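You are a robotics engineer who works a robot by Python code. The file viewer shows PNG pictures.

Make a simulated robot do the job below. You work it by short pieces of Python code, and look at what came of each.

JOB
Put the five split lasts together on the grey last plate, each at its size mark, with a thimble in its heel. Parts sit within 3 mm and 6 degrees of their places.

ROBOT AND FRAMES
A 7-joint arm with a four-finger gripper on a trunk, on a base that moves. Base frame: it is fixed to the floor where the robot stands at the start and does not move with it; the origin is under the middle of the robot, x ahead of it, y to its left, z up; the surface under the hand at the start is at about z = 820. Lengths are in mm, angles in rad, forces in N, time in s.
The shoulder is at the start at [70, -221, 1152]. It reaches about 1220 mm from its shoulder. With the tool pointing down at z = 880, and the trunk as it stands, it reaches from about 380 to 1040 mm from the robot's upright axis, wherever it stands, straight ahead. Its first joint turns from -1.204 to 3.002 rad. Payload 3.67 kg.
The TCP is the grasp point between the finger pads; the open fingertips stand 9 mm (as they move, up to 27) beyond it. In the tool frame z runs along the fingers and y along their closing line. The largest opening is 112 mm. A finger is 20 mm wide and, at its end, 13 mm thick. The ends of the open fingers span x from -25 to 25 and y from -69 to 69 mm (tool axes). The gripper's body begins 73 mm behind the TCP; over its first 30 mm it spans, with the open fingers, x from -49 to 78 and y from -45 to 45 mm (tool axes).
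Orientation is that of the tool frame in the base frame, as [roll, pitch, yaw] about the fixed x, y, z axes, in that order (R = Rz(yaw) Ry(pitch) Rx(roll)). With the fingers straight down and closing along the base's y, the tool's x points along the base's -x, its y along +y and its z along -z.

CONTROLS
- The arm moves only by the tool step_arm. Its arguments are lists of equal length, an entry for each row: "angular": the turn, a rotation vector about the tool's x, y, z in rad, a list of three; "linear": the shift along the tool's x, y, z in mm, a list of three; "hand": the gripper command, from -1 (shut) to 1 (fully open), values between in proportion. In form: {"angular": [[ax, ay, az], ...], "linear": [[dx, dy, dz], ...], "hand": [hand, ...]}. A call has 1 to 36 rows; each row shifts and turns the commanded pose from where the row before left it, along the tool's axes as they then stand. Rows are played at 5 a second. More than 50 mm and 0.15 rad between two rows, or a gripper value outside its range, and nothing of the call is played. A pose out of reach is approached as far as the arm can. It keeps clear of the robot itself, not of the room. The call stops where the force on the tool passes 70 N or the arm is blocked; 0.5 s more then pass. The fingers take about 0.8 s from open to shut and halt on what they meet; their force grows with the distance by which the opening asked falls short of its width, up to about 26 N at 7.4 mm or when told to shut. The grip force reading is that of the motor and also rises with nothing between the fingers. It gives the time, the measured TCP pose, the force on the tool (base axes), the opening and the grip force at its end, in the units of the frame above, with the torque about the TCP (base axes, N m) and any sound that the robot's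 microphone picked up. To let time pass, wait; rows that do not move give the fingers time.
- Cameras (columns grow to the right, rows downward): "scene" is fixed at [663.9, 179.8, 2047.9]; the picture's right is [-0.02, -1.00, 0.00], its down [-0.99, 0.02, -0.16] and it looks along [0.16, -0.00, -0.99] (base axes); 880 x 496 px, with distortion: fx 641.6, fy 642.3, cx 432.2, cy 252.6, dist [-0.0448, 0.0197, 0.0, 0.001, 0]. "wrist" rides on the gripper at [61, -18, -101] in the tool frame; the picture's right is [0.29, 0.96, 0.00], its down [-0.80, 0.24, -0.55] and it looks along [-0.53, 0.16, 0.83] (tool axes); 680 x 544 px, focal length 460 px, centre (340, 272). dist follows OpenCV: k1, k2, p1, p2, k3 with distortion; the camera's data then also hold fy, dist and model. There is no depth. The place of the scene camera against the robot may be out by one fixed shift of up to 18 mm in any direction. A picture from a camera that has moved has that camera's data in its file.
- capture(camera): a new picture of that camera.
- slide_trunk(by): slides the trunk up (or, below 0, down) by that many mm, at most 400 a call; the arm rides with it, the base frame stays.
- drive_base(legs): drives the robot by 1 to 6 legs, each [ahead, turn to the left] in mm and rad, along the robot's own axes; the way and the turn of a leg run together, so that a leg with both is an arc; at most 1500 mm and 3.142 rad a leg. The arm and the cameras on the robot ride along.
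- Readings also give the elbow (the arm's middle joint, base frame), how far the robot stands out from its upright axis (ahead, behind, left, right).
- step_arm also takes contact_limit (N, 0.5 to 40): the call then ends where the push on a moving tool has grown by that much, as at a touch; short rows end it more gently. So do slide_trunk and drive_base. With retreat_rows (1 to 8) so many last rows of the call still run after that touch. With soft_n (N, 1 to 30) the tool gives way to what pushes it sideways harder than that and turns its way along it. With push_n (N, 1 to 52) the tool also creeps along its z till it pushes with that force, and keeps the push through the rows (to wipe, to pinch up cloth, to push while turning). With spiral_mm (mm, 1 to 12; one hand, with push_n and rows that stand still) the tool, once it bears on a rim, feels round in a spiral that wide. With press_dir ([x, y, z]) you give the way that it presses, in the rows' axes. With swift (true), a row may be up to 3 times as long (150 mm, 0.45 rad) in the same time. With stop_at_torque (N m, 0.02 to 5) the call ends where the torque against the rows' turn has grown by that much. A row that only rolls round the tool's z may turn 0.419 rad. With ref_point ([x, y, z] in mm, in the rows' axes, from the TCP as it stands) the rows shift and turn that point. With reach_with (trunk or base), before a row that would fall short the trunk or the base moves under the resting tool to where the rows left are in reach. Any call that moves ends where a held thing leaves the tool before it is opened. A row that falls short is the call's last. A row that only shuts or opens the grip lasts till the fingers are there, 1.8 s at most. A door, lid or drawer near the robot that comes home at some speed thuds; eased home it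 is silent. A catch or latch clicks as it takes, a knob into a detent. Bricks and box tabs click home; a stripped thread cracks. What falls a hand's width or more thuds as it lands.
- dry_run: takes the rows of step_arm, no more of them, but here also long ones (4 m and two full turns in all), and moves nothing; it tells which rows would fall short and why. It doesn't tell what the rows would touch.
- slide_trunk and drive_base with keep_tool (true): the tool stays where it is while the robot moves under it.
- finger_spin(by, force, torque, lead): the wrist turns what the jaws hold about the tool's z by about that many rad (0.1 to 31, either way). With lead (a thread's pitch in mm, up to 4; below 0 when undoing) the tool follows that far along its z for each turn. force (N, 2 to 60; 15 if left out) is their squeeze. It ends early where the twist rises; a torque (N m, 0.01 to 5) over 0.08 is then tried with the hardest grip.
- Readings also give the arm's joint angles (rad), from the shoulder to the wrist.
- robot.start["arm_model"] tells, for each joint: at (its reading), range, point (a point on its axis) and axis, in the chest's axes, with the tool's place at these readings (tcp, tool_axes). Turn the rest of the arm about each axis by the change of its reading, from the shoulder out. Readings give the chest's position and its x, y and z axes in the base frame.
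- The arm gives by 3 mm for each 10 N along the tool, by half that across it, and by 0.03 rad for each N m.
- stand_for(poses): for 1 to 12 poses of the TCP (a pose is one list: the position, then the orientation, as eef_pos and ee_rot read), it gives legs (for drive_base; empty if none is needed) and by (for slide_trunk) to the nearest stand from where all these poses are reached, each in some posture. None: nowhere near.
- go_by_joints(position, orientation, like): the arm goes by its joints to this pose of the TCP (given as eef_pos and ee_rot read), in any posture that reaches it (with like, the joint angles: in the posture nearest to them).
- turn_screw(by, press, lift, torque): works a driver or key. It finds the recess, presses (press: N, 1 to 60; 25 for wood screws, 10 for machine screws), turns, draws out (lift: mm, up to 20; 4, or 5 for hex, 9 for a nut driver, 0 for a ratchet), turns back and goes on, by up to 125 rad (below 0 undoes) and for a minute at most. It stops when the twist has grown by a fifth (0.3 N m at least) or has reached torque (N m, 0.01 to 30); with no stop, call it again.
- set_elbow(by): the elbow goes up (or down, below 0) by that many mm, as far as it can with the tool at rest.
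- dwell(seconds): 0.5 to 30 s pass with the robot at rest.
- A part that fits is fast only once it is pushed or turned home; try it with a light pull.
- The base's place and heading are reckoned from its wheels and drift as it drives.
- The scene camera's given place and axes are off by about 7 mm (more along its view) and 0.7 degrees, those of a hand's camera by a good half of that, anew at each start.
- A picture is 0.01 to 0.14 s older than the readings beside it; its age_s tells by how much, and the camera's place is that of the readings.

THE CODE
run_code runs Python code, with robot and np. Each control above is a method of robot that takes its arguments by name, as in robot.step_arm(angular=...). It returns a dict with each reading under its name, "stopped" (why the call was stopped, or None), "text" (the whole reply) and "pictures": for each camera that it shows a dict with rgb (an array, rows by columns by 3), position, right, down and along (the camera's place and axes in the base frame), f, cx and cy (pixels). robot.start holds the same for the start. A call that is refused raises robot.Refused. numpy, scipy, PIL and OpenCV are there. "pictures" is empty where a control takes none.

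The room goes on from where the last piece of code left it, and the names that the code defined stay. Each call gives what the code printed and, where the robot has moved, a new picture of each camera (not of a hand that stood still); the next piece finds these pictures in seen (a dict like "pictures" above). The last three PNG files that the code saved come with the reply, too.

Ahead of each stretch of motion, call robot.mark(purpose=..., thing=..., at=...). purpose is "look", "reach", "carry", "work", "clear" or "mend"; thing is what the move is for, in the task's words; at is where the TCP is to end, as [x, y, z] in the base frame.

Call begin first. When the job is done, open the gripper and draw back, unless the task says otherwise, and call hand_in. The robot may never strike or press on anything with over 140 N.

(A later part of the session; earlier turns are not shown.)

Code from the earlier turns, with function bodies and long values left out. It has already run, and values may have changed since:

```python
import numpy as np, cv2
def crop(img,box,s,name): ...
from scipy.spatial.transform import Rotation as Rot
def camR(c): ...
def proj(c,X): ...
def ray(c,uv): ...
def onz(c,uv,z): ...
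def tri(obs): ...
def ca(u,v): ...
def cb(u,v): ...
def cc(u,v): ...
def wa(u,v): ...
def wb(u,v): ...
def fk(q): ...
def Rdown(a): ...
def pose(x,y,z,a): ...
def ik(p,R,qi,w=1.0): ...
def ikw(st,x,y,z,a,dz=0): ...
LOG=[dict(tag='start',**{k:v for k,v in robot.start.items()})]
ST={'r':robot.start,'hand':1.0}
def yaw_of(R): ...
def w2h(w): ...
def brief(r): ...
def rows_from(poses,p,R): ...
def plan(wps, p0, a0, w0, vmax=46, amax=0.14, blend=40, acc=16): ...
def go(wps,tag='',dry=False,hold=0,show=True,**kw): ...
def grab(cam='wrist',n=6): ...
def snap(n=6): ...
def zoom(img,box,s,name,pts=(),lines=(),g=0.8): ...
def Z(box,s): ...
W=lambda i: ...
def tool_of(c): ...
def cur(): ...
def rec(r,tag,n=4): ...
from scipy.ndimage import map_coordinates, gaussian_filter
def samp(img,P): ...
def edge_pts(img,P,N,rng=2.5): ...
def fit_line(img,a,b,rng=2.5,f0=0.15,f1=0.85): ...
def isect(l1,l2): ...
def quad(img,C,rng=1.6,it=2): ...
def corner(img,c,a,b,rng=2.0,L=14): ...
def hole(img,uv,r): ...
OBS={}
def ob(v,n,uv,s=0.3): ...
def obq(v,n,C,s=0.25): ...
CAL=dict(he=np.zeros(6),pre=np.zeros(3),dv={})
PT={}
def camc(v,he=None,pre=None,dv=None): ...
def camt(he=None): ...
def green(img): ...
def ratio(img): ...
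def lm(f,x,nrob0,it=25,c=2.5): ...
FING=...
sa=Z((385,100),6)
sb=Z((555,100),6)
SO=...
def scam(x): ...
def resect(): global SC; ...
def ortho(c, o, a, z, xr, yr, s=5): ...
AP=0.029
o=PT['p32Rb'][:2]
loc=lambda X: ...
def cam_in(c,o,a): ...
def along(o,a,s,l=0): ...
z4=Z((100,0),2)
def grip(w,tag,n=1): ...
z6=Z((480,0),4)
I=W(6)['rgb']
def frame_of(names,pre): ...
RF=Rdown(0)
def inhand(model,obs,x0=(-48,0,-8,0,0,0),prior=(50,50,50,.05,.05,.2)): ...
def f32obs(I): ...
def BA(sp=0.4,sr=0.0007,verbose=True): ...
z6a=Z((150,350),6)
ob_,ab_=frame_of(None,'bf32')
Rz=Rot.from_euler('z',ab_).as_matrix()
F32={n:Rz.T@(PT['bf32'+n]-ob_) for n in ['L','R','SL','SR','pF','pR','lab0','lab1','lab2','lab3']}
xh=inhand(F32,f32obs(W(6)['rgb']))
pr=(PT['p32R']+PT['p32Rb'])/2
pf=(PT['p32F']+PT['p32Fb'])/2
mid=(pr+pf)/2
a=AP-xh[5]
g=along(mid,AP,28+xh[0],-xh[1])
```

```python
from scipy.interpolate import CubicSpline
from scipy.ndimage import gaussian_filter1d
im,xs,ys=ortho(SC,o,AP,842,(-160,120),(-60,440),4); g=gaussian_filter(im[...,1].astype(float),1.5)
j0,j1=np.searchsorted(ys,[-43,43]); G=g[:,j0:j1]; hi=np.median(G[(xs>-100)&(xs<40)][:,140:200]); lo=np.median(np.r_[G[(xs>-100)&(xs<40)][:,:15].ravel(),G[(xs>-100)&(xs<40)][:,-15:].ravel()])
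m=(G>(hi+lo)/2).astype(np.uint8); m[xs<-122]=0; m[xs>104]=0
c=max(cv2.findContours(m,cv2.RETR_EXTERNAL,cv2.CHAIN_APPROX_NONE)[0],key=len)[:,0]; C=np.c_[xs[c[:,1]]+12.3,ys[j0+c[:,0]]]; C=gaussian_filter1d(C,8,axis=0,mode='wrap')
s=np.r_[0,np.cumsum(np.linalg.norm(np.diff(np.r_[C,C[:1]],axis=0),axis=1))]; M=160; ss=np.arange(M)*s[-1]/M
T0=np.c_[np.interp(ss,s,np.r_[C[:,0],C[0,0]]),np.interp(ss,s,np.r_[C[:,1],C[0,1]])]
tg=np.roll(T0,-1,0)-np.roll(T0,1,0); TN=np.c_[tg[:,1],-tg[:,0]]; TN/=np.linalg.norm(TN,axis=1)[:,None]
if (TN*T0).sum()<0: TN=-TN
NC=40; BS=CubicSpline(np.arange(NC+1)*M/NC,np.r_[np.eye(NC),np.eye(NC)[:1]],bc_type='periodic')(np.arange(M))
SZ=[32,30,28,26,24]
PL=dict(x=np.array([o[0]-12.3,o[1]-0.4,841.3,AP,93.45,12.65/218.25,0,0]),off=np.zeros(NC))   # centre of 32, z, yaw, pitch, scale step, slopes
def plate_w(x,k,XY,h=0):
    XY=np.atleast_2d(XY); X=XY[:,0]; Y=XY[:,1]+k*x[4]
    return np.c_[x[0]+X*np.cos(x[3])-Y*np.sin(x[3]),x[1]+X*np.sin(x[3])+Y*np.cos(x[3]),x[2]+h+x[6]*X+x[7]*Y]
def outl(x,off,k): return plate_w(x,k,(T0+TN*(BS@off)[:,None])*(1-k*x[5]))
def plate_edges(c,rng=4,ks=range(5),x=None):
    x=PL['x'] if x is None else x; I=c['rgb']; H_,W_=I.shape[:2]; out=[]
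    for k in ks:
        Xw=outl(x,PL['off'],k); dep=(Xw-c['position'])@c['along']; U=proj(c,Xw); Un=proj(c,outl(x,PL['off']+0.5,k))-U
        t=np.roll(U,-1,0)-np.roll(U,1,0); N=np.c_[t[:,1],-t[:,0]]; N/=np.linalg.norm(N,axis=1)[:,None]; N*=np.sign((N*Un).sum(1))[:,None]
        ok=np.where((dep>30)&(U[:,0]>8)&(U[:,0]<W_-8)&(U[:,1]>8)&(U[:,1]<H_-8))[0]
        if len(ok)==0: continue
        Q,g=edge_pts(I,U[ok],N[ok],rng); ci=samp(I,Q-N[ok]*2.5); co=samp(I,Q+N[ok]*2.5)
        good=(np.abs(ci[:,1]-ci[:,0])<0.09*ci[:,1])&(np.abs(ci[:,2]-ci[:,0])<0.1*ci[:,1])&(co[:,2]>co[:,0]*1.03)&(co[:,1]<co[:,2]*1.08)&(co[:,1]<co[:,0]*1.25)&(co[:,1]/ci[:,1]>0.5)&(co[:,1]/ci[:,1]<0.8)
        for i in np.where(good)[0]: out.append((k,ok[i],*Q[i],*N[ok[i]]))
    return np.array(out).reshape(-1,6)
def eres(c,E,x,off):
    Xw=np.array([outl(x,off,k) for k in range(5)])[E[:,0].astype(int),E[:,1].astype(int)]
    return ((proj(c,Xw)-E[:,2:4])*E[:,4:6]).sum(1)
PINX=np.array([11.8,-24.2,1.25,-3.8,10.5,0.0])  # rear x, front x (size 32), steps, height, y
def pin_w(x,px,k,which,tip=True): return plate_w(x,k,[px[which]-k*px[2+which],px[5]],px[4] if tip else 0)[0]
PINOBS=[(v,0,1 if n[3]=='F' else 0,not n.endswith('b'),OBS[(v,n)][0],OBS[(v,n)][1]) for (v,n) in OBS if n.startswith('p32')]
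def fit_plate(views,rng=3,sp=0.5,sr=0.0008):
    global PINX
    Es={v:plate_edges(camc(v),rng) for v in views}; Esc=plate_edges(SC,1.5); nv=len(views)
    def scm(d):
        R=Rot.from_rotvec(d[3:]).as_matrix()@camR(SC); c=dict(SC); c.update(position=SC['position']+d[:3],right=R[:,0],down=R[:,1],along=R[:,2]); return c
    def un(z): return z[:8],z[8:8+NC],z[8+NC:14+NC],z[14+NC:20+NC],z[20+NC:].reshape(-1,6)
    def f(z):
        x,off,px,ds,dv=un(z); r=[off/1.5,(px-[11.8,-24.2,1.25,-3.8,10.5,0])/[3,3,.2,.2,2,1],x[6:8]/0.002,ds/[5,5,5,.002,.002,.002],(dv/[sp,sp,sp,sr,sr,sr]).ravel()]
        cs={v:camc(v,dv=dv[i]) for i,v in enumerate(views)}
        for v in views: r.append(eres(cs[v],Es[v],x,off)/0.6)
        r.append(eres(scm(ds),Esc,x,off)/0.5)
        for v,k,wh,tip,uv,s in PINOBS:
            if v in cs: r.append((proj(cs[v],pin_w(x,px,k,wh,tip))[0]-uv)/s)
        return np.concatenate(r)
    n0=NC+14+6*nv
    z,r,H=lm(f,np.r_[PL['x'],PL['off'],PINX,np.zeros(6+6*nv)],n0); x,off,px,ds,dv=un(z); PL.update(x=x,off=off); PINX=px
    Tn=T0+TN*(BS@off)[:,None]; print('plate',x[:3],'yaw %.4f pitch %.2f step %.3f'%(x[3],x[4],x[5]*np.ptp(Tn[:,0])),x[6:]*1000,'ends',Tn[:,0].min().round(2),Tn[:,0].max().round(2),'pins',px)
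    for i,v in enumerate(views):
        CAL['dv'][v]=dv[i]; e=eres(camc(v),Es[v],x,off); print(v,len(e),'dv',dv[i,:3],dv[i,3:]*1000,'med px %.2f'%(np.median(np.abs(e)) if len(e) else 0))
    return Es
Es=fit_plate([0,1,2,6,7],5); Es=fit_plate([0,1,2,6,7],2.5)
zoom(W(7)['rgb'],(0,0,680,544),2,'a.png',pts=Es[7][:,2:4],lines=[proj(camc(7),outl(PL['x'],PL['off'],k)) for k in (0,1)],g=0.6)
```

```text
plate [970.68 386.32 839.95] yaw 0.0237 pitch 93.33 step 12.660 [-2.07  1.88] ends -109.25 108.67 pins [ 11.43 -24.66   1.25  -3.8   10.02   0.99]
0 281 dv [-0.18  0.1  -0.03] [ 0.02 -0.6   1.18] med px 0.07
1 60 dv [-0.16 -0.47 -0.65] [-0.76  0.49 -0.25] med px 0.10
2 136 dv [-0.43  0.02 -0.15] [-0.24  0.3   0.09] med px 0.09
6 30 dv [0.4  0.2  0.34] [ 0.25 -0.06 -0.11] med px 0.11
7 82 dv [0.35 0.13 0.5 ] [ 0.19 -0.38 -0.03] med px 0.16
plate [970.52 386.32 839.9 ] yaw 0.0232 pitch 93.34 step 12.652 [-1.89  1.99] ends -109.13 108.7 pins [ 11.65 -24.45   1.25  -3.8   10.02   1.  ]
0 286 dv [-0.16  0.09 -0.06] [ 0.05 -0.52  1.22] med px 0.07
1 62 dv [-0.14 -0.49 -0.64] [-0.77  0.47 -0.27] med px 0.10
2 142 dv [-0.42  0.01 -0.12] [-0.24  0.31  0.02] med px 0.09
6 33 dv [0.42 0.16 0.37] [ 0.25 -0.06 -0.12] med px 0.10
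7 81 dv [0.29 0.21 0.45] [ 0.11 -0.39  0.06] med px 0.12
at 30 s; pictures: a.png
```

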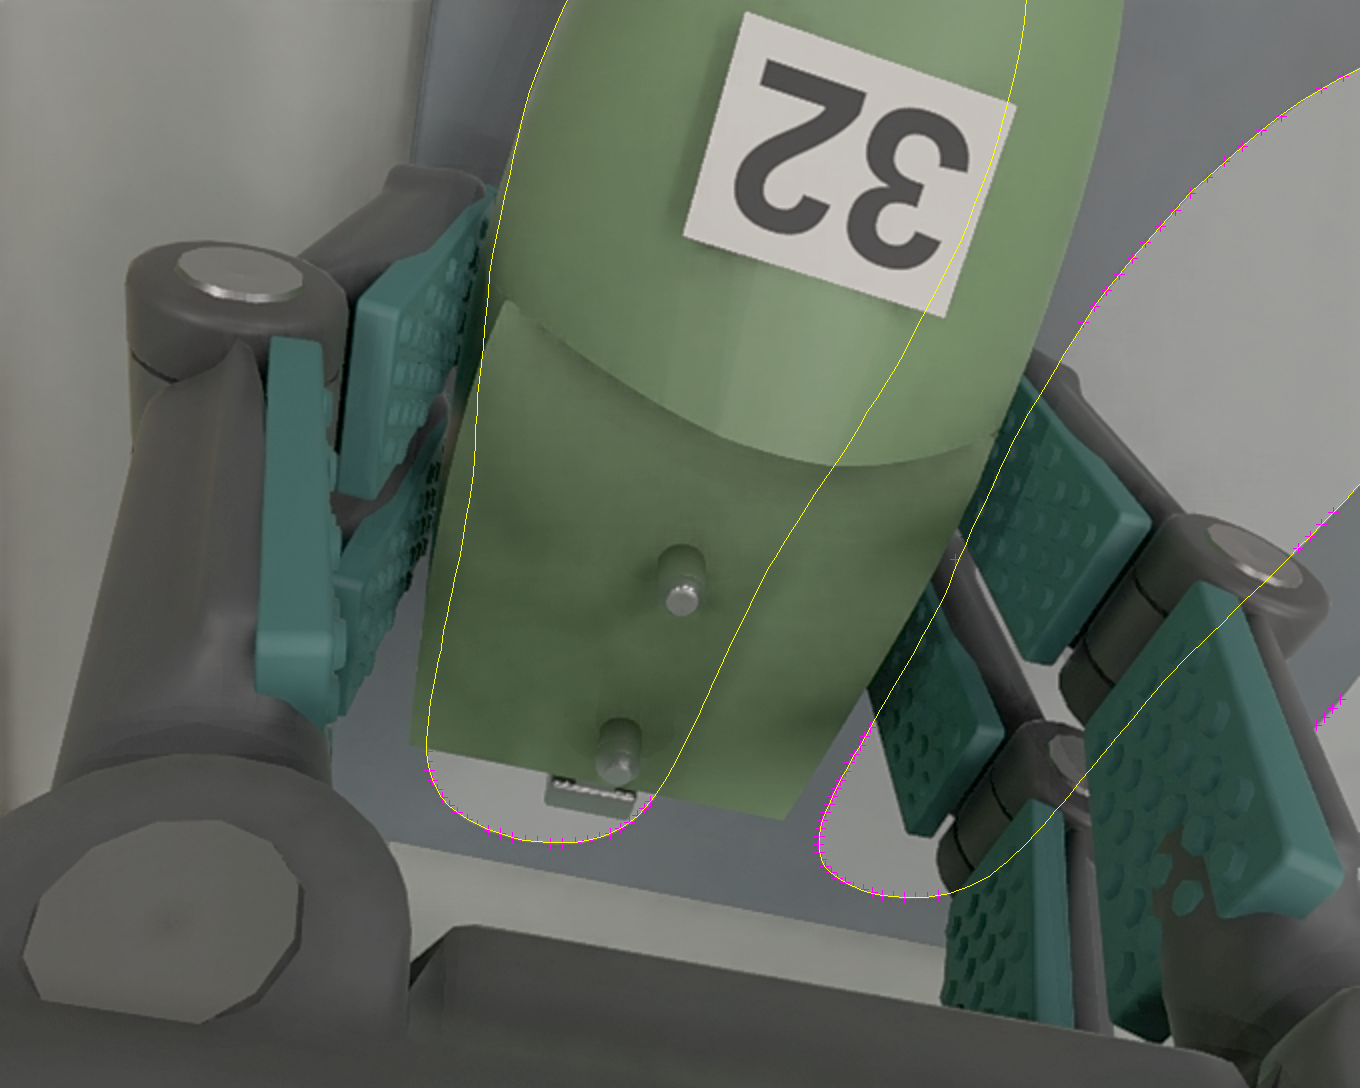

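```python
Tn=T0+TN*(BS@PL['off'])[:,None]
def widths(x):
    out=[]
    for i in range(M):
        p,q=Tn[i],Tn[(i+1)%M]
        if (p[0]-x)*(q[0]-x)<=0: out.append(p[1]+(q[1]-p[1])*(x-p[0])/(q[0]-p[0]))
    return min(out),max(out)
for x in (-90,-70,-60,-50,-40,-24,0,12,22,40,60,70,80,90,100): l,h=widths(x); print(x,round((l+h)/2,2),round(h-l,1))
def toolT(v):
    p,R=tool_of(W(v)); dv=CAL['dv'].get(v,np.zeros(6)); return p+dv[:3],Rot.from_rotvec(dv[3:]).as_matrix()@R
def part_world(v,xh):
    p,R=toolT(v); return p+R@xh[:3], R@RF.T@Rot.from_rotvec(xh[3:]).as_matrix()
xh=inhand(F32,f32obs(W(7)['rgb']))
pw,Rw=part_world(7,xh); print(pw,Rot.from_matrix(Rw).as_rotvec()*1000)
for wh,s in ((0,-10),(1,-46.1)): print(pw+Rw@[s,0,-30], pin_w(PL['x'],PINX,0,wh))
```

```text
-90 2.92 50.7
-70 2.11 64.7
-60 1.64 68.1
-50 1.34 69.6
-40 1.08 69.6
-24 0.61 67.8
0 0.31 62.2
12 0.3 59.1
22 0.29 58.2
40 0.29 57.6
60 0.39 57.1
70 0.41 56.5
80 0.51 54.9
90 0.52 50.9
100 0.5 40.9
in hand [-46.5   -0.52  -8.27] rot mrad [-0.17 -5.39 -4.86] rms px 0.10 sd [0.05 0.08 0.11 3.09 1.88 0.93]
[992.79 388.88 894.67] [ 2.88 -6.52 33.67]
[982.99 388.64 864.61] [982.15 387.59 849.89]
[946.91 387.42 864.37] [946.06 386.75 849.96]
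at 30 s; pictures: none, as the robot has not moved
```

```python
def rel(steps,tag,w=None,level=False,**kw):
    # steps: list of (dx,dy,dz,da) in the base frame, one row each
    p,R=cur(); poses=[]; q,Q=p.copy(),R.copy()
    for i,s in enumerate(steps):
        q=q+np.array(s[:3],float); Q=Rot.from_euler('z',s[3]).as_matrix()@Q
        if level and i==0: Q=Rdown(yaw_of(Q))
        poses.append((q,Q))
    ang,lin=rows_from(poses,p,R); ws=[ST['w']]*len(steps) if w is None else (list(w) if np.ndim(w) else [w]*len(steps))
    r=robot.step_arm(angular=ang,linear=lin,hand=[w2h(x) for x in ws],**kw); ST['w']=ws[-1]; ST['cmd']=np.r_[q,yaw_of(Q)]
    rec(r,tag); ex=[l for l in r['text'].split('\n') if l.split(':')[0] not in ('t','eef_pos','ee_rot','wrist_force','moment','grip_width','gripper_force','elbow','trunk travel left (down, up)','robot x, y, heading','stands out','chest position','chest axes')]; print('   ',ex); return r
r=rel([(-0.85,-1.3,-5,-0.01),(0,0,-5,0),(0,0,-4,0),(0,0,-3,0),(0,0,-3,0),(0,0,-3,0),(0,0,-2,0),(0,0,-2,0),(0,0,-2,0)],'f32 down',contact_limit=8)
xh=inhand(F32,f32obs(W(8)['rgb'])); pw,Rw=part_world(8,xh); print(pw,Rot.from_matrix(Rw).as_rotvec()*1000)
```

```text
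t 32.6 pos [945.7, 387.3, 865.8] a 0.0286 zaxis [0.0019, 0.0026] F [-0.3, 0.3, -1.3] M [0.0, 0.02, 0.01] w 65.9 gf 25.9 stop stopped in row 9: the force on the tool changed by as much as was asked; the commanded pose now lies on the row's line, as far along as the tool got
view 8
   camTCP [943.86 385.13 865.66] a 0.0290 tilt mrad [0.11 2.68] cmd [945.17 386.12 856.9    0.03]
    ['joint angles: [2.456, 0.246, -0.367, 2.035, 0.143, -0.386, 0.147]', "joints allow a turn about the tool's z of: [3.665, -4.363]", "stopped in row 9: the force on the tool changed by as much as was asked; the commanded pose now lies on the row's line, as far along as the tool got"]
in hand [-47.01   0.16  -6.87] rot mrad [-12.11  -5.41  11.5 ] rms px 4.63 sd [0.07 0.09 0.12 3.62 2.42 1.06]
[990.84 386.63 872.54] [-9.35 -5.75 40.46]
at 33 s; pictures: scene, wrist
```

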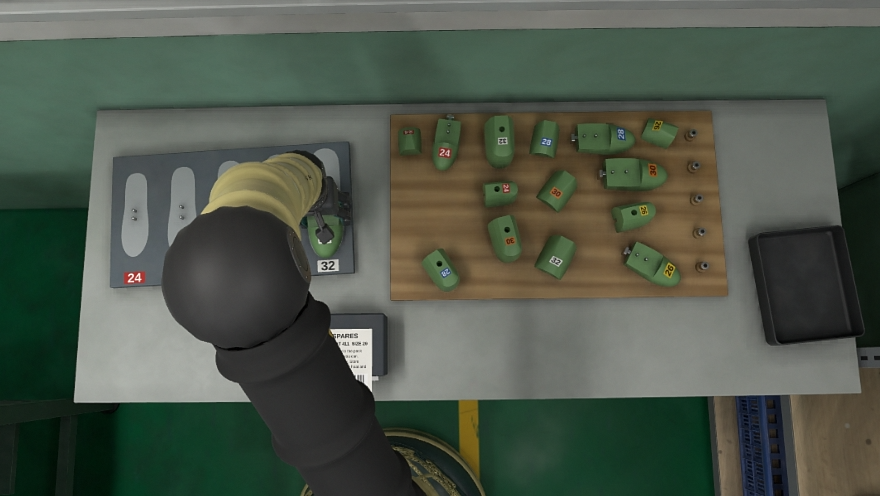

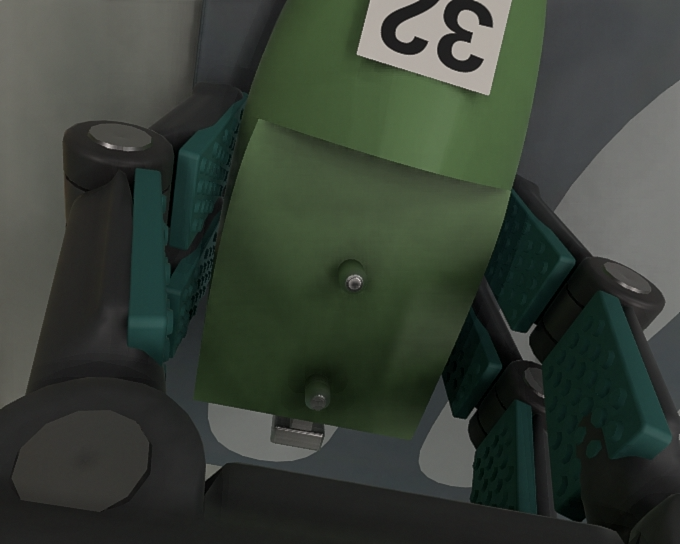

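```python
I=W(8)['rgb']
zoom(I,(180,0,560,470),3,'a.png',g=0.6)
Es=fit_plate([0,1,2,6,7,8],3)
```

```text
plate [970.45 386.12 839.79] yaw 0.0230 pitch 93.37 step 12.637 [-2.68  1.55] ends -109.14 108.65 pins [ 11.65 -24.44   1.25  -3.8   10.01   0.99]
0 285 dv [-0.16  0.02 -0.12] [-0.04 -0.26  1.06] med px 0.07
1 64 dv [-0.17 -0.6  -0.77] [-0.94  0.6  -0.38] med px 0.10
2 142 dv [-0.49 -0.13 -0.19] [-0.39  0.5  -0.22] med px 0.09
6 33 dv [0.37 0.   0.23] [ 0.16  0.   -0.19] med px 0.08
7 82 dv [0.18 0.06 0.33] [-0.06 -0.05 -0.34] med px 0.12
8 63 dv [0.25 0.63 0.53] [ 0.33 -1.02  0.96] med px 0.15
at 33 s; pictures: a.png
```

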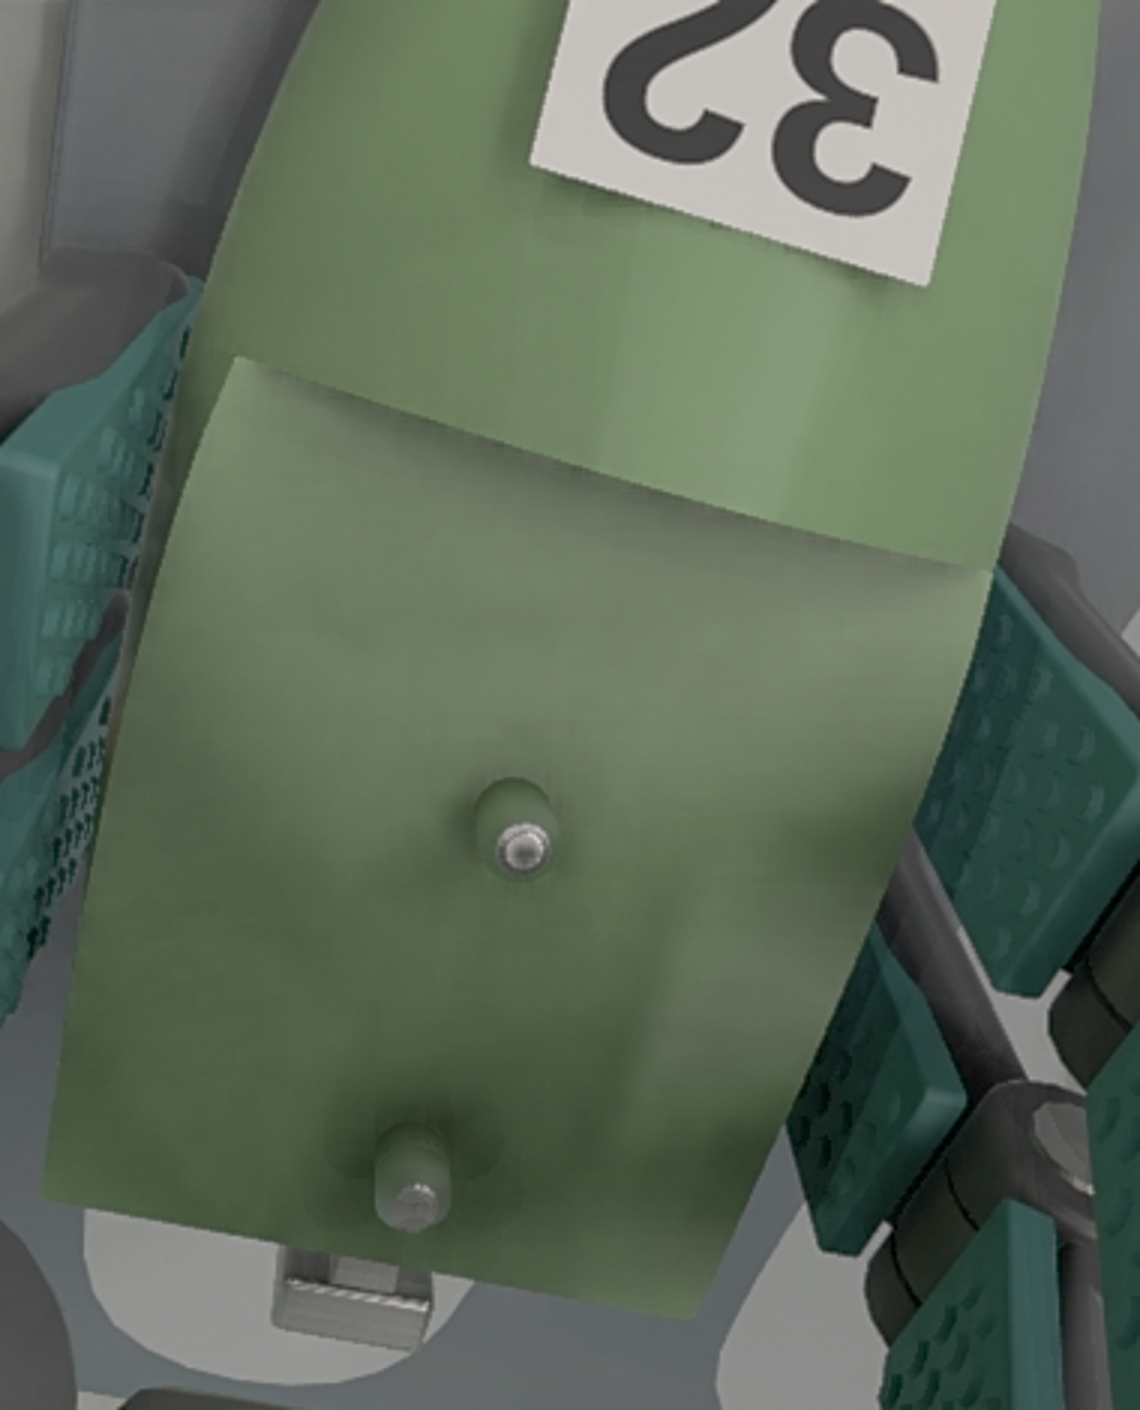

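```python
z8=Z((180,0),3)
o8={'L':corner(I,z8(43,1196),z8(695,1320),z8(80,920),2,25),'R':corner(I,z8(695,1320),z8(43,1196),z8(790,1110),2,25),'lab3':corner(I,z8(530,163),z8(929,287),z8(570,0),2,30),'lab2':corner(I,z8(929,287),z8(530,163),z8(995,0),2,30),
    'pF':z8(524,850),'pR':z8(416,1201)}
x8=inhand(F32,o8,prior=(50,50,50,.5,.5,.5)); pw,Rw=part_world(8,x8); print(pw,Rot.from_matrix(Rw).as_euler('xyz')*1000)
for wh in (0,1):
    print('pin tip in part',Rw.T@(pin_w(PL['x'],PINX,0,wh)-pw),'base',Rw.T@(pin_w(PL['x'],PINX,0,wh,False)-pw))
for s in (0,-10,-46,-70,-90,-100,-110,-120,-129): print(s,pw+Rw@[s,0,-30])
# pivot
R7=Rot.from_rotvec(xh[3:]).as_matrix()
x7=inhand(F32,f32obs(W(7)['rgb'])); A=RF.T@Rot.from_rotvec(x7[3:]).as_matrix(); B=RF.T@Rot.from_rotvec(x8[3:]).as_matrix()
pv=np.linalg.lstsq((A-B)[[0,2]][:,[0,2]],(x8[:3]-x7[:3])[[0,2]],rcond=None)[0]; print('pivot in part',pv)
ct=camt()
for n,uv in (('SL',z8(236,355)),('SR',z8(994,573))):
    print(n,tri([(cam_in(camc(4),ob_,ab_),OBS[(4,'bf32'+n)][0]),(dict(ct,position=B.T@(ct['position']-x8[:3]),right=B.T@ct['right'],down=B.T@ct['down'],along=B.T@ct['along']),uv)]))
```

```text
in hand [-37.23  -0.16 -25.42] rot mrad [  -1.73 -273.45    1.23] rms px 0.61 sd [0.05 0.06 0.1  3.38 3.5  1.15]
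[981.29 386.64 891.66] [   1.15 -274.67   30.6 ]
pin tip in part [-10.59   0.67 -40.54] base [-13.3    0.66 -50.17]
pin tip in part [-45.3    0.96 -30.65] base [-48.02   0.95 -40.29]
0 [989.42 386.92 862.78]
-10 [979.8  386.63 860.07]
-46 [945.17 385.57 850.3 ]
-70 [922.08 384.86 843.79]
-90 [902.84 384.27 838.37]
-100 [893.22 383.98 835.66]
-110 [883.6  383.68 832.95]
-120 [873.98 383.39 830.23]
-129 [865.32 383.12 827.79]
in hand [-46.5   -0.52  -8.27] rot mrad [-0.17 -5.39 -4.86] rms px 0.10 sd [0.05 0.08 0.11 3.09 1.88 0.93]
pivot in part [-68.38 -25.43]
SL (array([-67.19, -27.77,  -1.21]), [np.float64(0.06422579337885069), np.float64(0.06422579337885041)])
SR (array([-67.54,  29.5 ,  -2.35]), [np.float64(0.1629926603993648), np.float64(0.16299266039935278)])
at 33 s; pictures: none, as the robot has not moved
```

```python
robot.mark(purpose='mend',thing='forepart of last 32',at=[945,386,861])
r=rel([(0.8,0.7,0.3,-0.006),(0,0,0,0)],'f32 shift')
r=rel([(0,0,0,0)]*5,'f32 spiral',push_n=9,spiral_mm=3)
```

```text
t 33.2 pos [946.1, 387.4, 865.9] a 0.0196 zaxis [0.0031, -0.0065] F [0.0, 0.9, -1.5] M [0.03, 0.02, -0.03] w 65.9 gf 25.7 stop None
view 9
   camTCP [944.86 386.16 865.94] a 0.0212 tilt mrad [ 0.61 -5.18] cmd [944.66 385.83 865.96   0.02]
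    ['joint angles: [2.45, 0.237, -0.37, 2.033, 0.148, -0.389, 0.155]', "joints allow a turn about the tool's z of: [3.665, -4.363]"]
t 38.5 pos [948.5, 387.0, 861.5] a 0.0176 zaxis [-0.014, 0.0013] F [-0.8, 0.0, -2.3] M [-0.01, -0.01, 0.01] w 65.9 gf 25.6 stop stopped in row 5: it sank and bears again, or is held from two sides; the commanded pose is now the measured one
view 10
   camTCP [949.32 386.43 861.34] a 0.0172 tilt mrad [-14.36  -0.15] cmd [944.86 386.16 865.94   0.02]
    ['mean force: [-0.31, -0.75, 4.94]', 'joint angles: [2.438, 0.25, -0.367, 2.016, 0.148, -0.407, 0.154]', "joints allow a turn about the tool's z of: [3.665, -4.189]", 'the tool went since the first touch: [3.2, 1.1, -5.1]', 'stopped in row 5: it sank and bears again, or is held from two sides; the commanded pose is now the measured one']
at 39 s; pictures: scene, wrist
```

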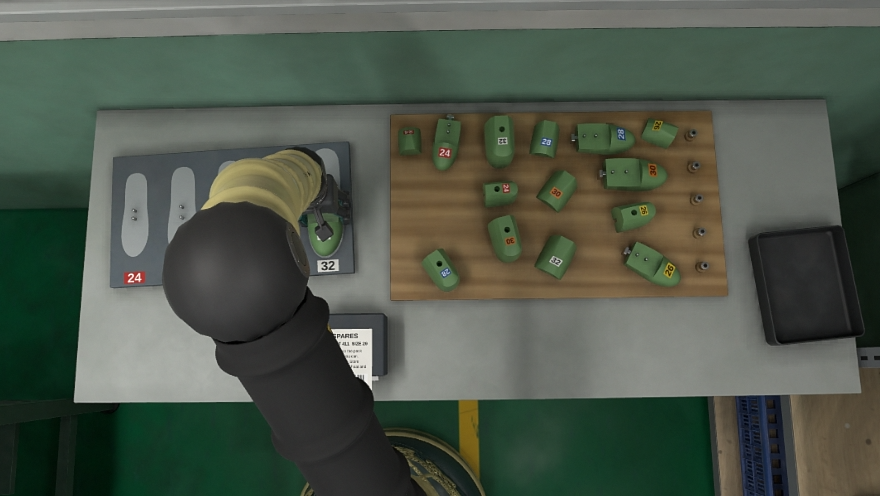

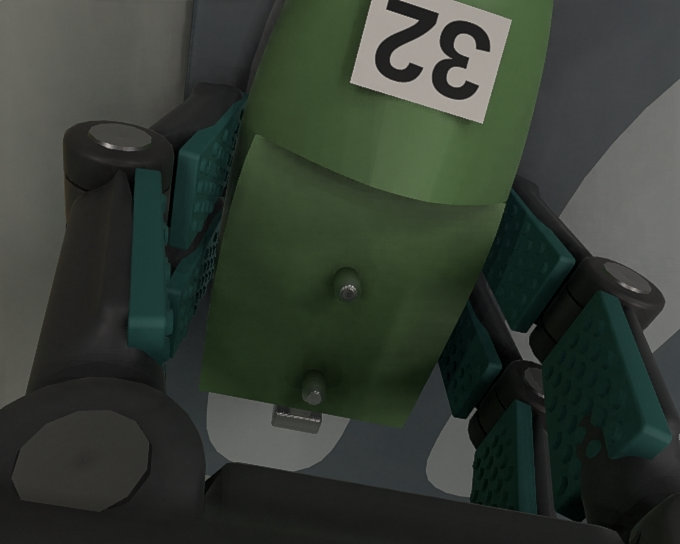

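```python
def loc_view(v,sp=0.7,sr=0.0012,rngs=(5,2.5),ks=range(5)):
    dv=np.zeros(6); CAL['dv'][v]=dv
    for rng in rngs:
        E=plate_edges(camc(v),rng,ks)
        if len(E)<3: print('no plate edges'); return
        f=lambda d:np.r_[d/[sp,sp,sp,sr,sr,sr],eres(camc(v,dv=d),E,PL['x'],PL['off'])/0.5]
        dv,r,H=lm(f,dv,6); CAL['dv'][v]=dv
    print('loc',v,len(E),'dv',dv[:3],dv[3:]*1000,'med px %.2f'%(np.median(np.abs(r[6:]))*0.5),'sd',np.sqrt(np.diag(np.linalg.inv(H)))[:3]); return E
def f32meas(v,L,R,l3,l2,pF,pR):
    I=W(v)['rgb']; L,R,l3,l2=map(np.array,(L,R,l3,l2))
    o={'L':corner(I,L,R,L+[12,-100],2.5,25),'R':corner(I,R,L,R+[46,-85],2.5,25),'lab3':corner(I,l3,l2,l3+[24,-90],2.5,30),'lab2':corner(I,l2,l3,l2+[25,-95],2.5,30),'pF':pF,'pR':pR}
    x=inhand(F32,o,prior=(50,50,50,.5,.5,.5)); pw,Rw=part_world(v,x); print(pw,Rot.from_matrix(Rw).as_euler('xyz')*1000)
    for wh in (1,0): print('pin tip in part',Rw.T@(pin_w(PL['x'],PINX,0,wh)-pw),'base',Rw.T@(pin_w(PL['x'],PINX,0,wh,False)-pw))
    for s in (0,-46,-70,-90,-110): print(s,pw+Rw@[s,0,-30])
    return x
E=loc_view(9); E=loc_view(10)
x10=f32meas(10,(201,388),(403,428),(351,83),(484,123),(348,291),(313,395))
zoom(W(10)['rgb'],(180,230,460,480),4,'a.png',g=0.6,pts=E[:,2:4])
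```

```text
loc 9 73 dv [-0.42 -0.16  0.42] [-0.54  0.35 -0.75] med px 0.13 sd [0.19 0.09 0.14]
loc 10 71 dv [-1.72  0.27 -0.11] [-0.62  0.67  0.75] med px 0.14 sd [0.18 0.06 0.09]
in hand [-42.    -0.1  -18.04] rot mrad [   0.36 -157.52    0.22] rms px 0.51 sd [0.07 0.06 0.1  3.6  3.55 1.14]
[989.87 387.36 878.63] [  -0.16 -142.47   18.2 ]
pin tip in part [-47.53  -0.   -22.24] base [-48.95  -0.   -32.15]
pin tip in part [-11.81   0.17 -27.46] base [-13.23   0.17 -37.37]
0 [994.13 387.44 848.93]
-46 [948.6  386.61 842.4 ]
-70 [924.85 386.17 838.99]
-90 [905.05 385.81 836.15]
-110 [885.26 385.45 833.31]
at 39 s; pictures: a.png
```

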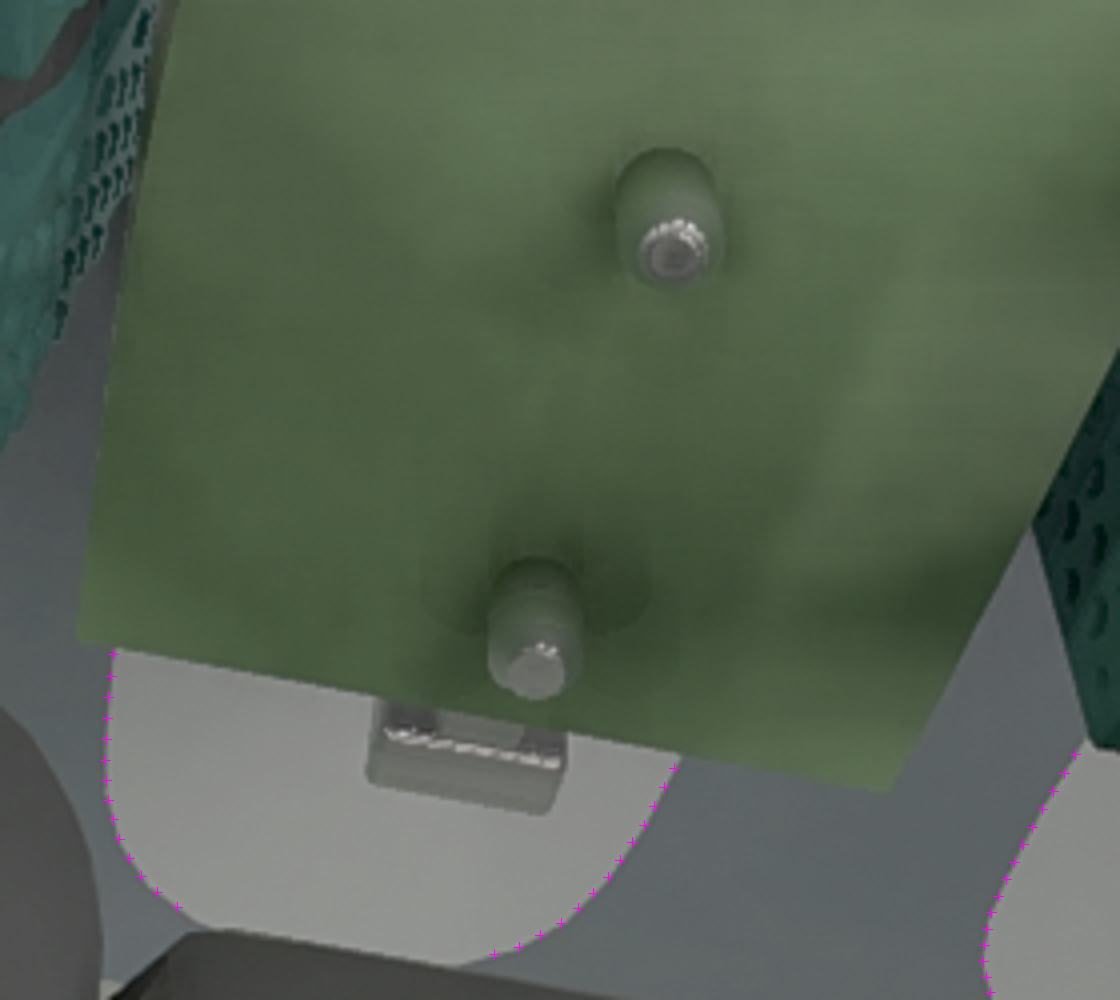

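```python
robot.mark(purpose='clear',thing='forepart of last 32',at=[948,386,862])
r=grip(80,'f32 open',2)
```

```text
t 39.3 pos [948.9, 386.7, 861.2] a 0.0176 zaxis [-0.014, 0.0013] F [-1.2, 0.1, -0.3] M [0.02, -0.02, -0.03] w 79.7 gf 0.1 stop None
view 11
   camTCP [949.69 386.13 861.02] a 0.0171 tilt mrad [-14.66  -0.07] cmd [944.86 386.16 865.94   0.02]
at 39 s; pictures: scene, wrist
```

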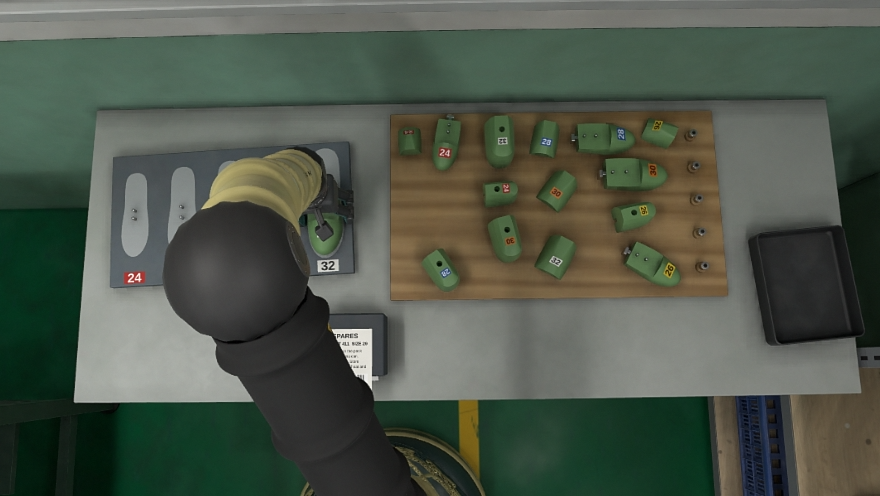

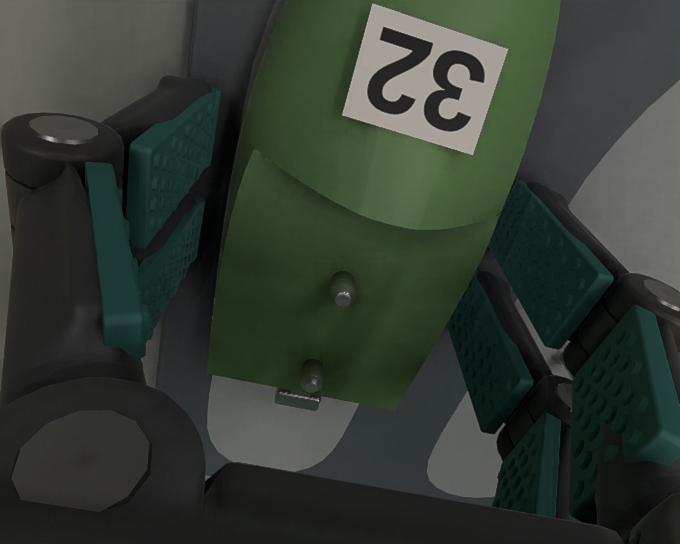

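```python
E=loc_view(11)
x11=f32meas(11,(208,373),(396,410),(342,115),(472,155),(343,298),(312,384))
zoom(SC['rgb'],(565,110,700,235),9,'a.png')
```

```text
loc 11 81 dv [-1.61  0.29 -0.13] [-0.55  0.57  0.91] med px 0.13 sd [0.17 0.05 0.08]
in hand [-46.24   0.24  -8.45] rot mrad [  0.65 -15.88   3.29] rms px 0.49 sd [0.11 0.07 0.12 3.29 2.86 1.19]
[994.43 387.5  868.63] [ 0.32 -0.64 21.28]
pin tip in part [-48.46   0.08 -18.74] base [-48.47   0.08 -28.75]
pin tip in part [-12.37   0.14 -18.86] base [-12.37   0.14 -28.87]
0 [994.45 387.51 838.63]
-46 [948.46 386.53 838.6 ]
-70 [924.46 386.02 838.59]
-90 [904.47 385.59 838.58]
-110 [884.47 385.17 838.56]
at 39 s; pictures: a.png
```

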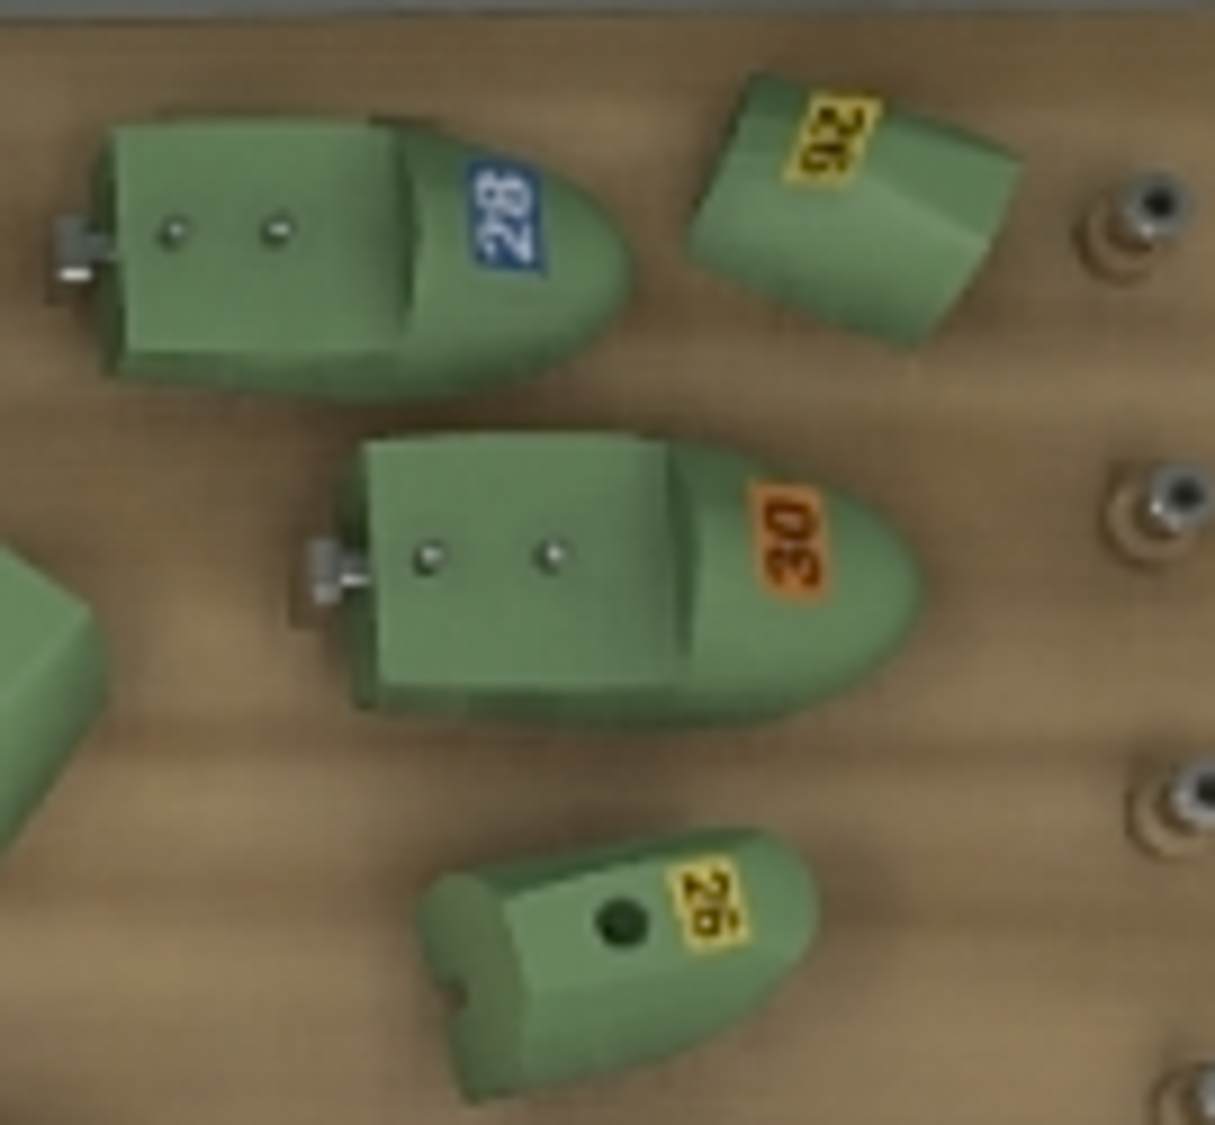

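```python
def cam_rel(c,p,R): 
    c2=dict(c); c2.update(position=R.T@(c['position']-p),right=R.T@c['right'],down=R.T@c['down'],along=R.T@c['along']); return c2
def onplane(c,uv,ax,val):
    d=ray(c,uv); t=(val-c['position'][ax])/d[:,ax]; return c['position']+d*t[:,None]
def trace(I,pts,rng=2.5,step=4):
    pts=np.array(pts,float); s=np.r_[0,np.cumsum(np.linalg.norm(np.diff(pts,axis=0),axis=1))]; cs=CubicSpline(s,pts); t=np.arange(2,s[-1]-1,step); P_=cs(t); T=cs(t,1); T/=np.linalg.norm(T,axis=1)[:,None]
    return edge_pts(I,P_,np.c_[-T[:,1],T[:,0]],rng)[0]
# view 8 (tipped) and view 11 give the side edges of the top face
pw8,Rw8=part_world(8,x8); c8=cam_rel(camc(8),pw8,Rw8); pw11,Rw11=part_world(11,x11); c11=cam_rel(camc(11),pw11,Rw11); c4=cam_in(camc(4),ob_,ab_)
Lft=onplane(c8,trace(W(8)['rgb'],[z8(43,1196),z8(80,920),z8(130,665),z8(180,490),z8(236,357)],3),2,0); Rgt=onplane(c8,trace(W(8)['rgb'],[z8(695,1320),z8(790,1110),z8(912,828),z8(960,690),z8(994,573)],3),2,0)
Rg2=onplane(c4,trace(W(4)['rgb'],[z4(582,825),z4(700,632),z4(760,515),z4(797,437)],3),2,0); Lf2=onplane(c4,trace(W(4)['rgb'],[z4(206,748),z4(232,545),z4(262,410),z4(303,299)],3),2,0)
for n,A in (('L8',Lft),('L4',Lf2),('R8',Rgt),('R4',Rg2)): print(n,np.interp([-66,-60,-50,-40,-30,-20,-10,-2],A[::-1,0],A[::-1,1]))
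Cap=onplane(c4,trace(W(4)['rgb'],[z4(312,308),z4(400,372),z4(500,432),z4(600,466),z4(700,470),z4(785,443)],3),0,-67.7); print(Cap[::5])
pL=np.polyfit(np.r_[Lft[:,0],Lf2[:,0]],np.r_[Lft[:,1],Lf2[:,1]],4); pR=np.polyfit(np.r_[Rgt[:,0],Rg2[:,0]],np.r_[Rgt[:,1],Rg2[:,1]],4); pC=np.polyfit(Cap[:,1],Cap[:,2],4)
xs_=np.linspace(-65,-2,26); ys_=np.linspace(-22,22,18)
HF=28.8
FORE=[np.c_[np.zeros(26),np.linspace(-26.5,26.5,26),np.full(26,HF)],np.c_[xs_,np.polyval(pL,xs_),np.full(26,HF)],np.c_[xs_,np.polyval(pR,xs_),np.full(26,HF)],np.c_[np.full(18,-67.7),ys_,HF+np.polyval(pC,ys_)]]
SCL={sz:1-k*12.5/215 for k,sz in enumerate(SZ)}
# scene camera refit with plate outlines and board points
def refit_scene():
    global SC
    ns=[n for n in SO if not n.startswith('p32') and n!='plateFR']; E=plate_edges(SC,1.5)
    f=lambda x:np.r_[x[:3]/15,x[3:]/0.015,((proj(scam(x),[PT[n] for n in ns])-np.array([SO[n] for n in ns]))/0.3).ravel(),eres(scam(x),E,PL['x'],PL['off'])/1.0]
    x,r,H=lm(f,np.zeros(6),6); SC=scam(x); print(x[:3],x[3:]*1000,np.round(r[6:6+2*len(ns)]*0.3,1))
refit_scene()
ZB=830.0
s9=Z((565,110),9)
POSE={}
for n,sz,A,B in (('f28',28,s9(113,128),s9(124,346)),('f30',30,s9(364,442),s9(379,680)),('f26',26,sb(492,850),sb(424,980)),('f24',24,sa(325,114),sa(456,127))):
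    X=onz(SC,[A,B],ZB+HF*SCL[sz]); d=X[0]-X[1]; a=np.arctan2(d[1],d[0])-np.pi/2
    if n!='f24': a=np.arctan2(-d[1],-d[0])-np.pi/2
    POSE[n]=np.r_[X.mean(0)[:2],ZB,(a+np.pi)%(2*np.pi)-np.pi]; print(n,POSE[n],np.linalg.norm(d),56.6*SCL[sz])
```

```text
L8 [-27.86 -28.87 -29.69 -29.93 -30.04 -29.38 -28.98 -28.49]
L4 [-27.82 -28.81 -29.61 -29.85 -29.83 -29.59 -29.02 -28.49]
R8 [28.7  29.42 29.86 29.8  29.52 29.56 28.61 28.13]
R4 [28.66 29.42 29.86 29.75 29.46 29.16 28.78 28.32]
[[-67.7  -26.11   1.6 ]
 [-67.7  -22.41   5.47]
 [-67.7  -18.88   9.07]
 [-67.7  -15.45  12.11]
 [-67.7  -12.1   14.7 ]
 [-67.7   -8.8   16.82]
 [-67.7   -5.49  18.56]
 [-67.7   -1.96  19.2 ]
 [-67.7    1.76  19.11]
 [-67.7    5.72  18.39]
 [-67.7   10.2   15.94]
 [-67.7   15.16  12.23]
 [-67.7   20.76   7.1 ]]
[-6.36 -4.37 -8.8 ] [ 13.06  -5.87 -12.76] [-0.1  0.3 -0.1  0.1 -0.2 -0.1  0.1  0.   0.2  0.1 -0.4 -0.  -0.8 -0.7 -0.6  0.3 -0.5 -0.1 -1.1 -0.6  0.  -0.4  0.1 -0.5]
f28 [1079.14 -104.94  830.      1.54] 49.10640234223629 50.01860465116279
f30 [1004.67 -152.79  830.      1.55] 52.388486608020564 53.3093023255814
f26 [ 848.54 -188.06  830.      1.02] 47.315411918483754 46.72790697674419
f24 [1122.85  140.89  830.     -0.14] 42.783381018367876 43.437209302325584
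at 39 s; pictures: none, as the robot has not moved
```

```python
def mk(p,t,at): robot.mark(purpose=p,thing=t,at=[float(round(x,1)) for x in at])
P_=POSE['f28']; g=along(P_,P_[3],-21)
wp=[(949.7,386,945,0.02,80),(1020,150,985,0.7,76),(g[0]-5,g[1]+20,955,P_[3]-0.05,72),(*g,906,P_[3],72)]
go(wp,dry=True)
mk('reach','forepart of last 28',(*g,855))
r=go(wp,'f28 hover',blend=45)
```

```text
17 every row is in reach
t 43.0 pos [1082.3, -129.6, 899.7] a 1.5386 zaxis [0.0007, 0.002] F [0.5, 0.2, 0.4] M [-0.02, -0.04, -0.01] w 72.4 gf 0.1 stop None
view 12
   camTCP [1080.46 -130.44  902.03] a 1.5410 tilt mrad [1.27 2.38] cmd [1078.55 -125.93  906.      1.54   72.  ]
at 43 s; pictures: scene, wrist
```

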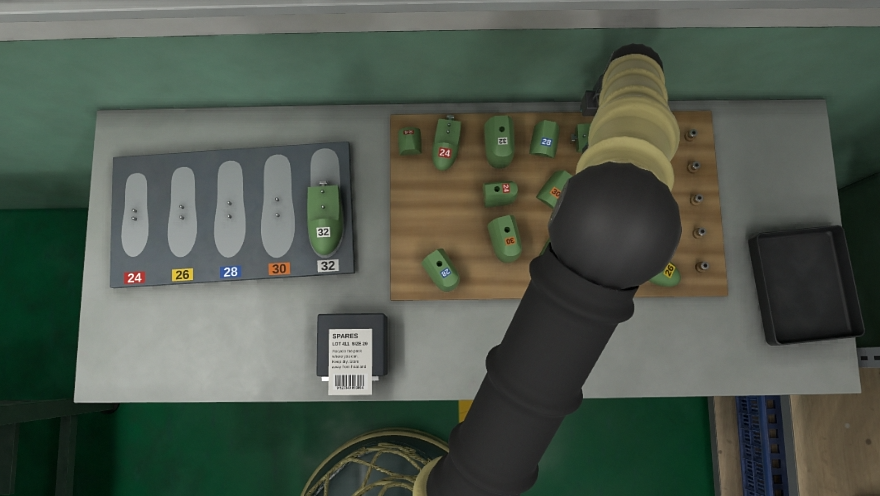

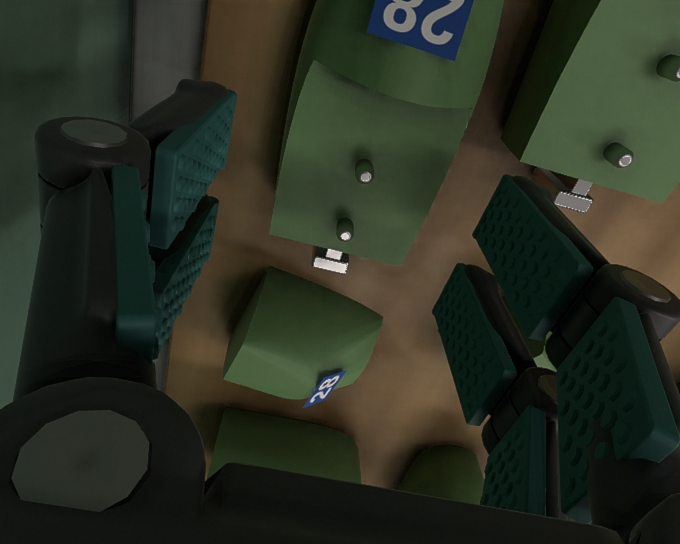

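```python
print(LOG[12]['text']); print(tool_of(grab('wrist',1))[0])
def densify(c,model,p,R):
    out=[]
    for li,l in enumerate(model):
        U=proj(c,l@R.T+p); T=np.gradient(U,axis=0); T/=np.linalg.norm(T,axis=1)[:,None]+1e-9
        out.append(np.c_[l,U,-T[:,1],T[:,0],np.full(len(l),li)])
    return np.vstack(out)
def isfinger(I,U):
    v=samp(I,U); return (v[:,2]>v[:,0]*1.25)&(v[:,1]>v[:,0]*1.3)
def fit_edges(c,model,x0,prior,rngs=(9,5,2.5,1.5),Tf=None,name=None,scale=False,minstr=4,box=None):
    # x: position(3), euler xyz(3), log scale
    I=c['rgb']; x=np.r_[x0,0.0]; xp=x.copy(); pr=np.r_[prior,0.02 if scale else 1e-5]
    if Tf is None: Tf=lambda x:(x[:3],Rot.from_euler('xyz',x[3:6]).as_matrix()*np.exp(x[6]))
    for rng in rngs:
        D=densify(c,model,*Tf(x)); U=D[:,3:5]; N=D[:,5:7]
        ok=(U[:,0]>5)&(U[:,0]<I.shape[1]-5)&(U[:,1]>5)&(U[:,1]<I.shape[0]-5); D=D[ok]; U=U[ok]; N=N[ok]
        Q,g=edge_pts(I,U,N,rng); ok=g>minstr; D,Q,N=D[ok],Q[ok],N[ok]
        sg=max(0.5,rng/4)
        def f(x):
            p,R=Tf(x); return np.r_[(x-xp)/pr,((proj(c,D[:,:3]@R.T+p)-Q)*N).sum(1)/sg]
        x,r,H=lm(f,x,7,c=1.5)
    e=np.abs(r[7:])*sg; print('fit',x[:3],'rot',np.round(x[3:6],4).tolist(),'scale %.4f'%np.exp(x[6]),'n',len(e),'inl',(e<0.7).sum(),'med %.2f'%np.median(e),'sd',np.sqrt(np.diag(np.linalg.inv(H)))[:6]*[1,1,1,1e3,1e3,1e3])
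    if name:
        p,R=Tf(x); Ls=[proj(c,l@R.T+p) for l in model]; A=np.vstack(Ls)
        if box is None: box=(int(max(0,A[:,0].min()-30)),int(max(0,A[:,1].min()-30)),int(min(I.shape[1],A[:,0].max()+30)),int(min(I.shape[0],A[:,1].max()+30)))
        zoom(I,box,int(max(1,min(8,900//max(box[2]-box[0],box[3]-box[1])))),name,lines=Ls,g=0.65)
    return x[:6] if not scale else x
def fore(sz): return [l*SCL[sz] for l in FORE]
x=fit_edges(camc(12),fore(28),np.r_[POSE['f28'][:3],0,0,POSE['f28'][3]],[4,4,0.7,.002,.002,.05],name='a.png',scale=True)
x28=fit_edges(camc(12),fore(28),x[:6],[4,4,0.7,.002,.002,.05],rngs=(2.5,1.5))
x30=fit_edges(camc(12),fore(30)[:2],np.r_[POSE['f30'][:3]+x28[:3]-POSE['f28'][:3],0,0,POSE['f30'][3]],[4,4,0.3,.002,.002,.05],name='b.png')
```

```text
t: 43.0
eef_pos: [1082.3, -129.6, 899.7]
ee_rot: [-3.141, 0.002, -1.603]
wrist_force: [0.5, 0.2, 0.4]
moment: [-0.02, -0.04, -0.01]
grip_width: 72.4
gripper_force: 0.1
joint angles: [2.74, 0.761, -1.035, 1.58, 0.01, -0.705, -1.995]
elbow: [756.5, 38.2, 1472.8]
joints allow a turn about the tool's z of: [5.76, -1.222]
trunk travel left (down, up): [-601.0, 239.0]
robot x, y, heading: [182.9, 329.9, 0.742]
stands out: [411.0, 280.0, 300.0, 1025.0]
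chest position: [198.9, 310.3, 1155.9]
chest axes: [[0.7356, 0.6774, -0.0002], [-0.6773, 0.7355, 0.0184], [0.0126, -0.0134, 0.9998]]
[1080.46 -130.44  902.03]
fit [1076.6  -101.65  830.2 ] rot [-0.0014, 0.0004, 1.548] scale 1.0193 n 96 inl 94 med 0.16 sd [0.11 0.35 0.68 1.85 1.41 1.2 ]
fit [1077.03 -103.27  833.41] rot [-0.0024, 0.0006, 1.548] scale 1.0000 n 96 inl 94 med 0.16 sd [0.07 0.08 0.1  1.85 1.4  1.2 ]
fit [1002.37 -151.36  833.38] rot [-0.0008, 0.0016, 1.55] scale 1.0000 n 45 inl 45 med 0.23 sd [0.18 0.1  0.3  1.99 1.94 1.94]
at 43 s; pictures: a.png, b.png
```

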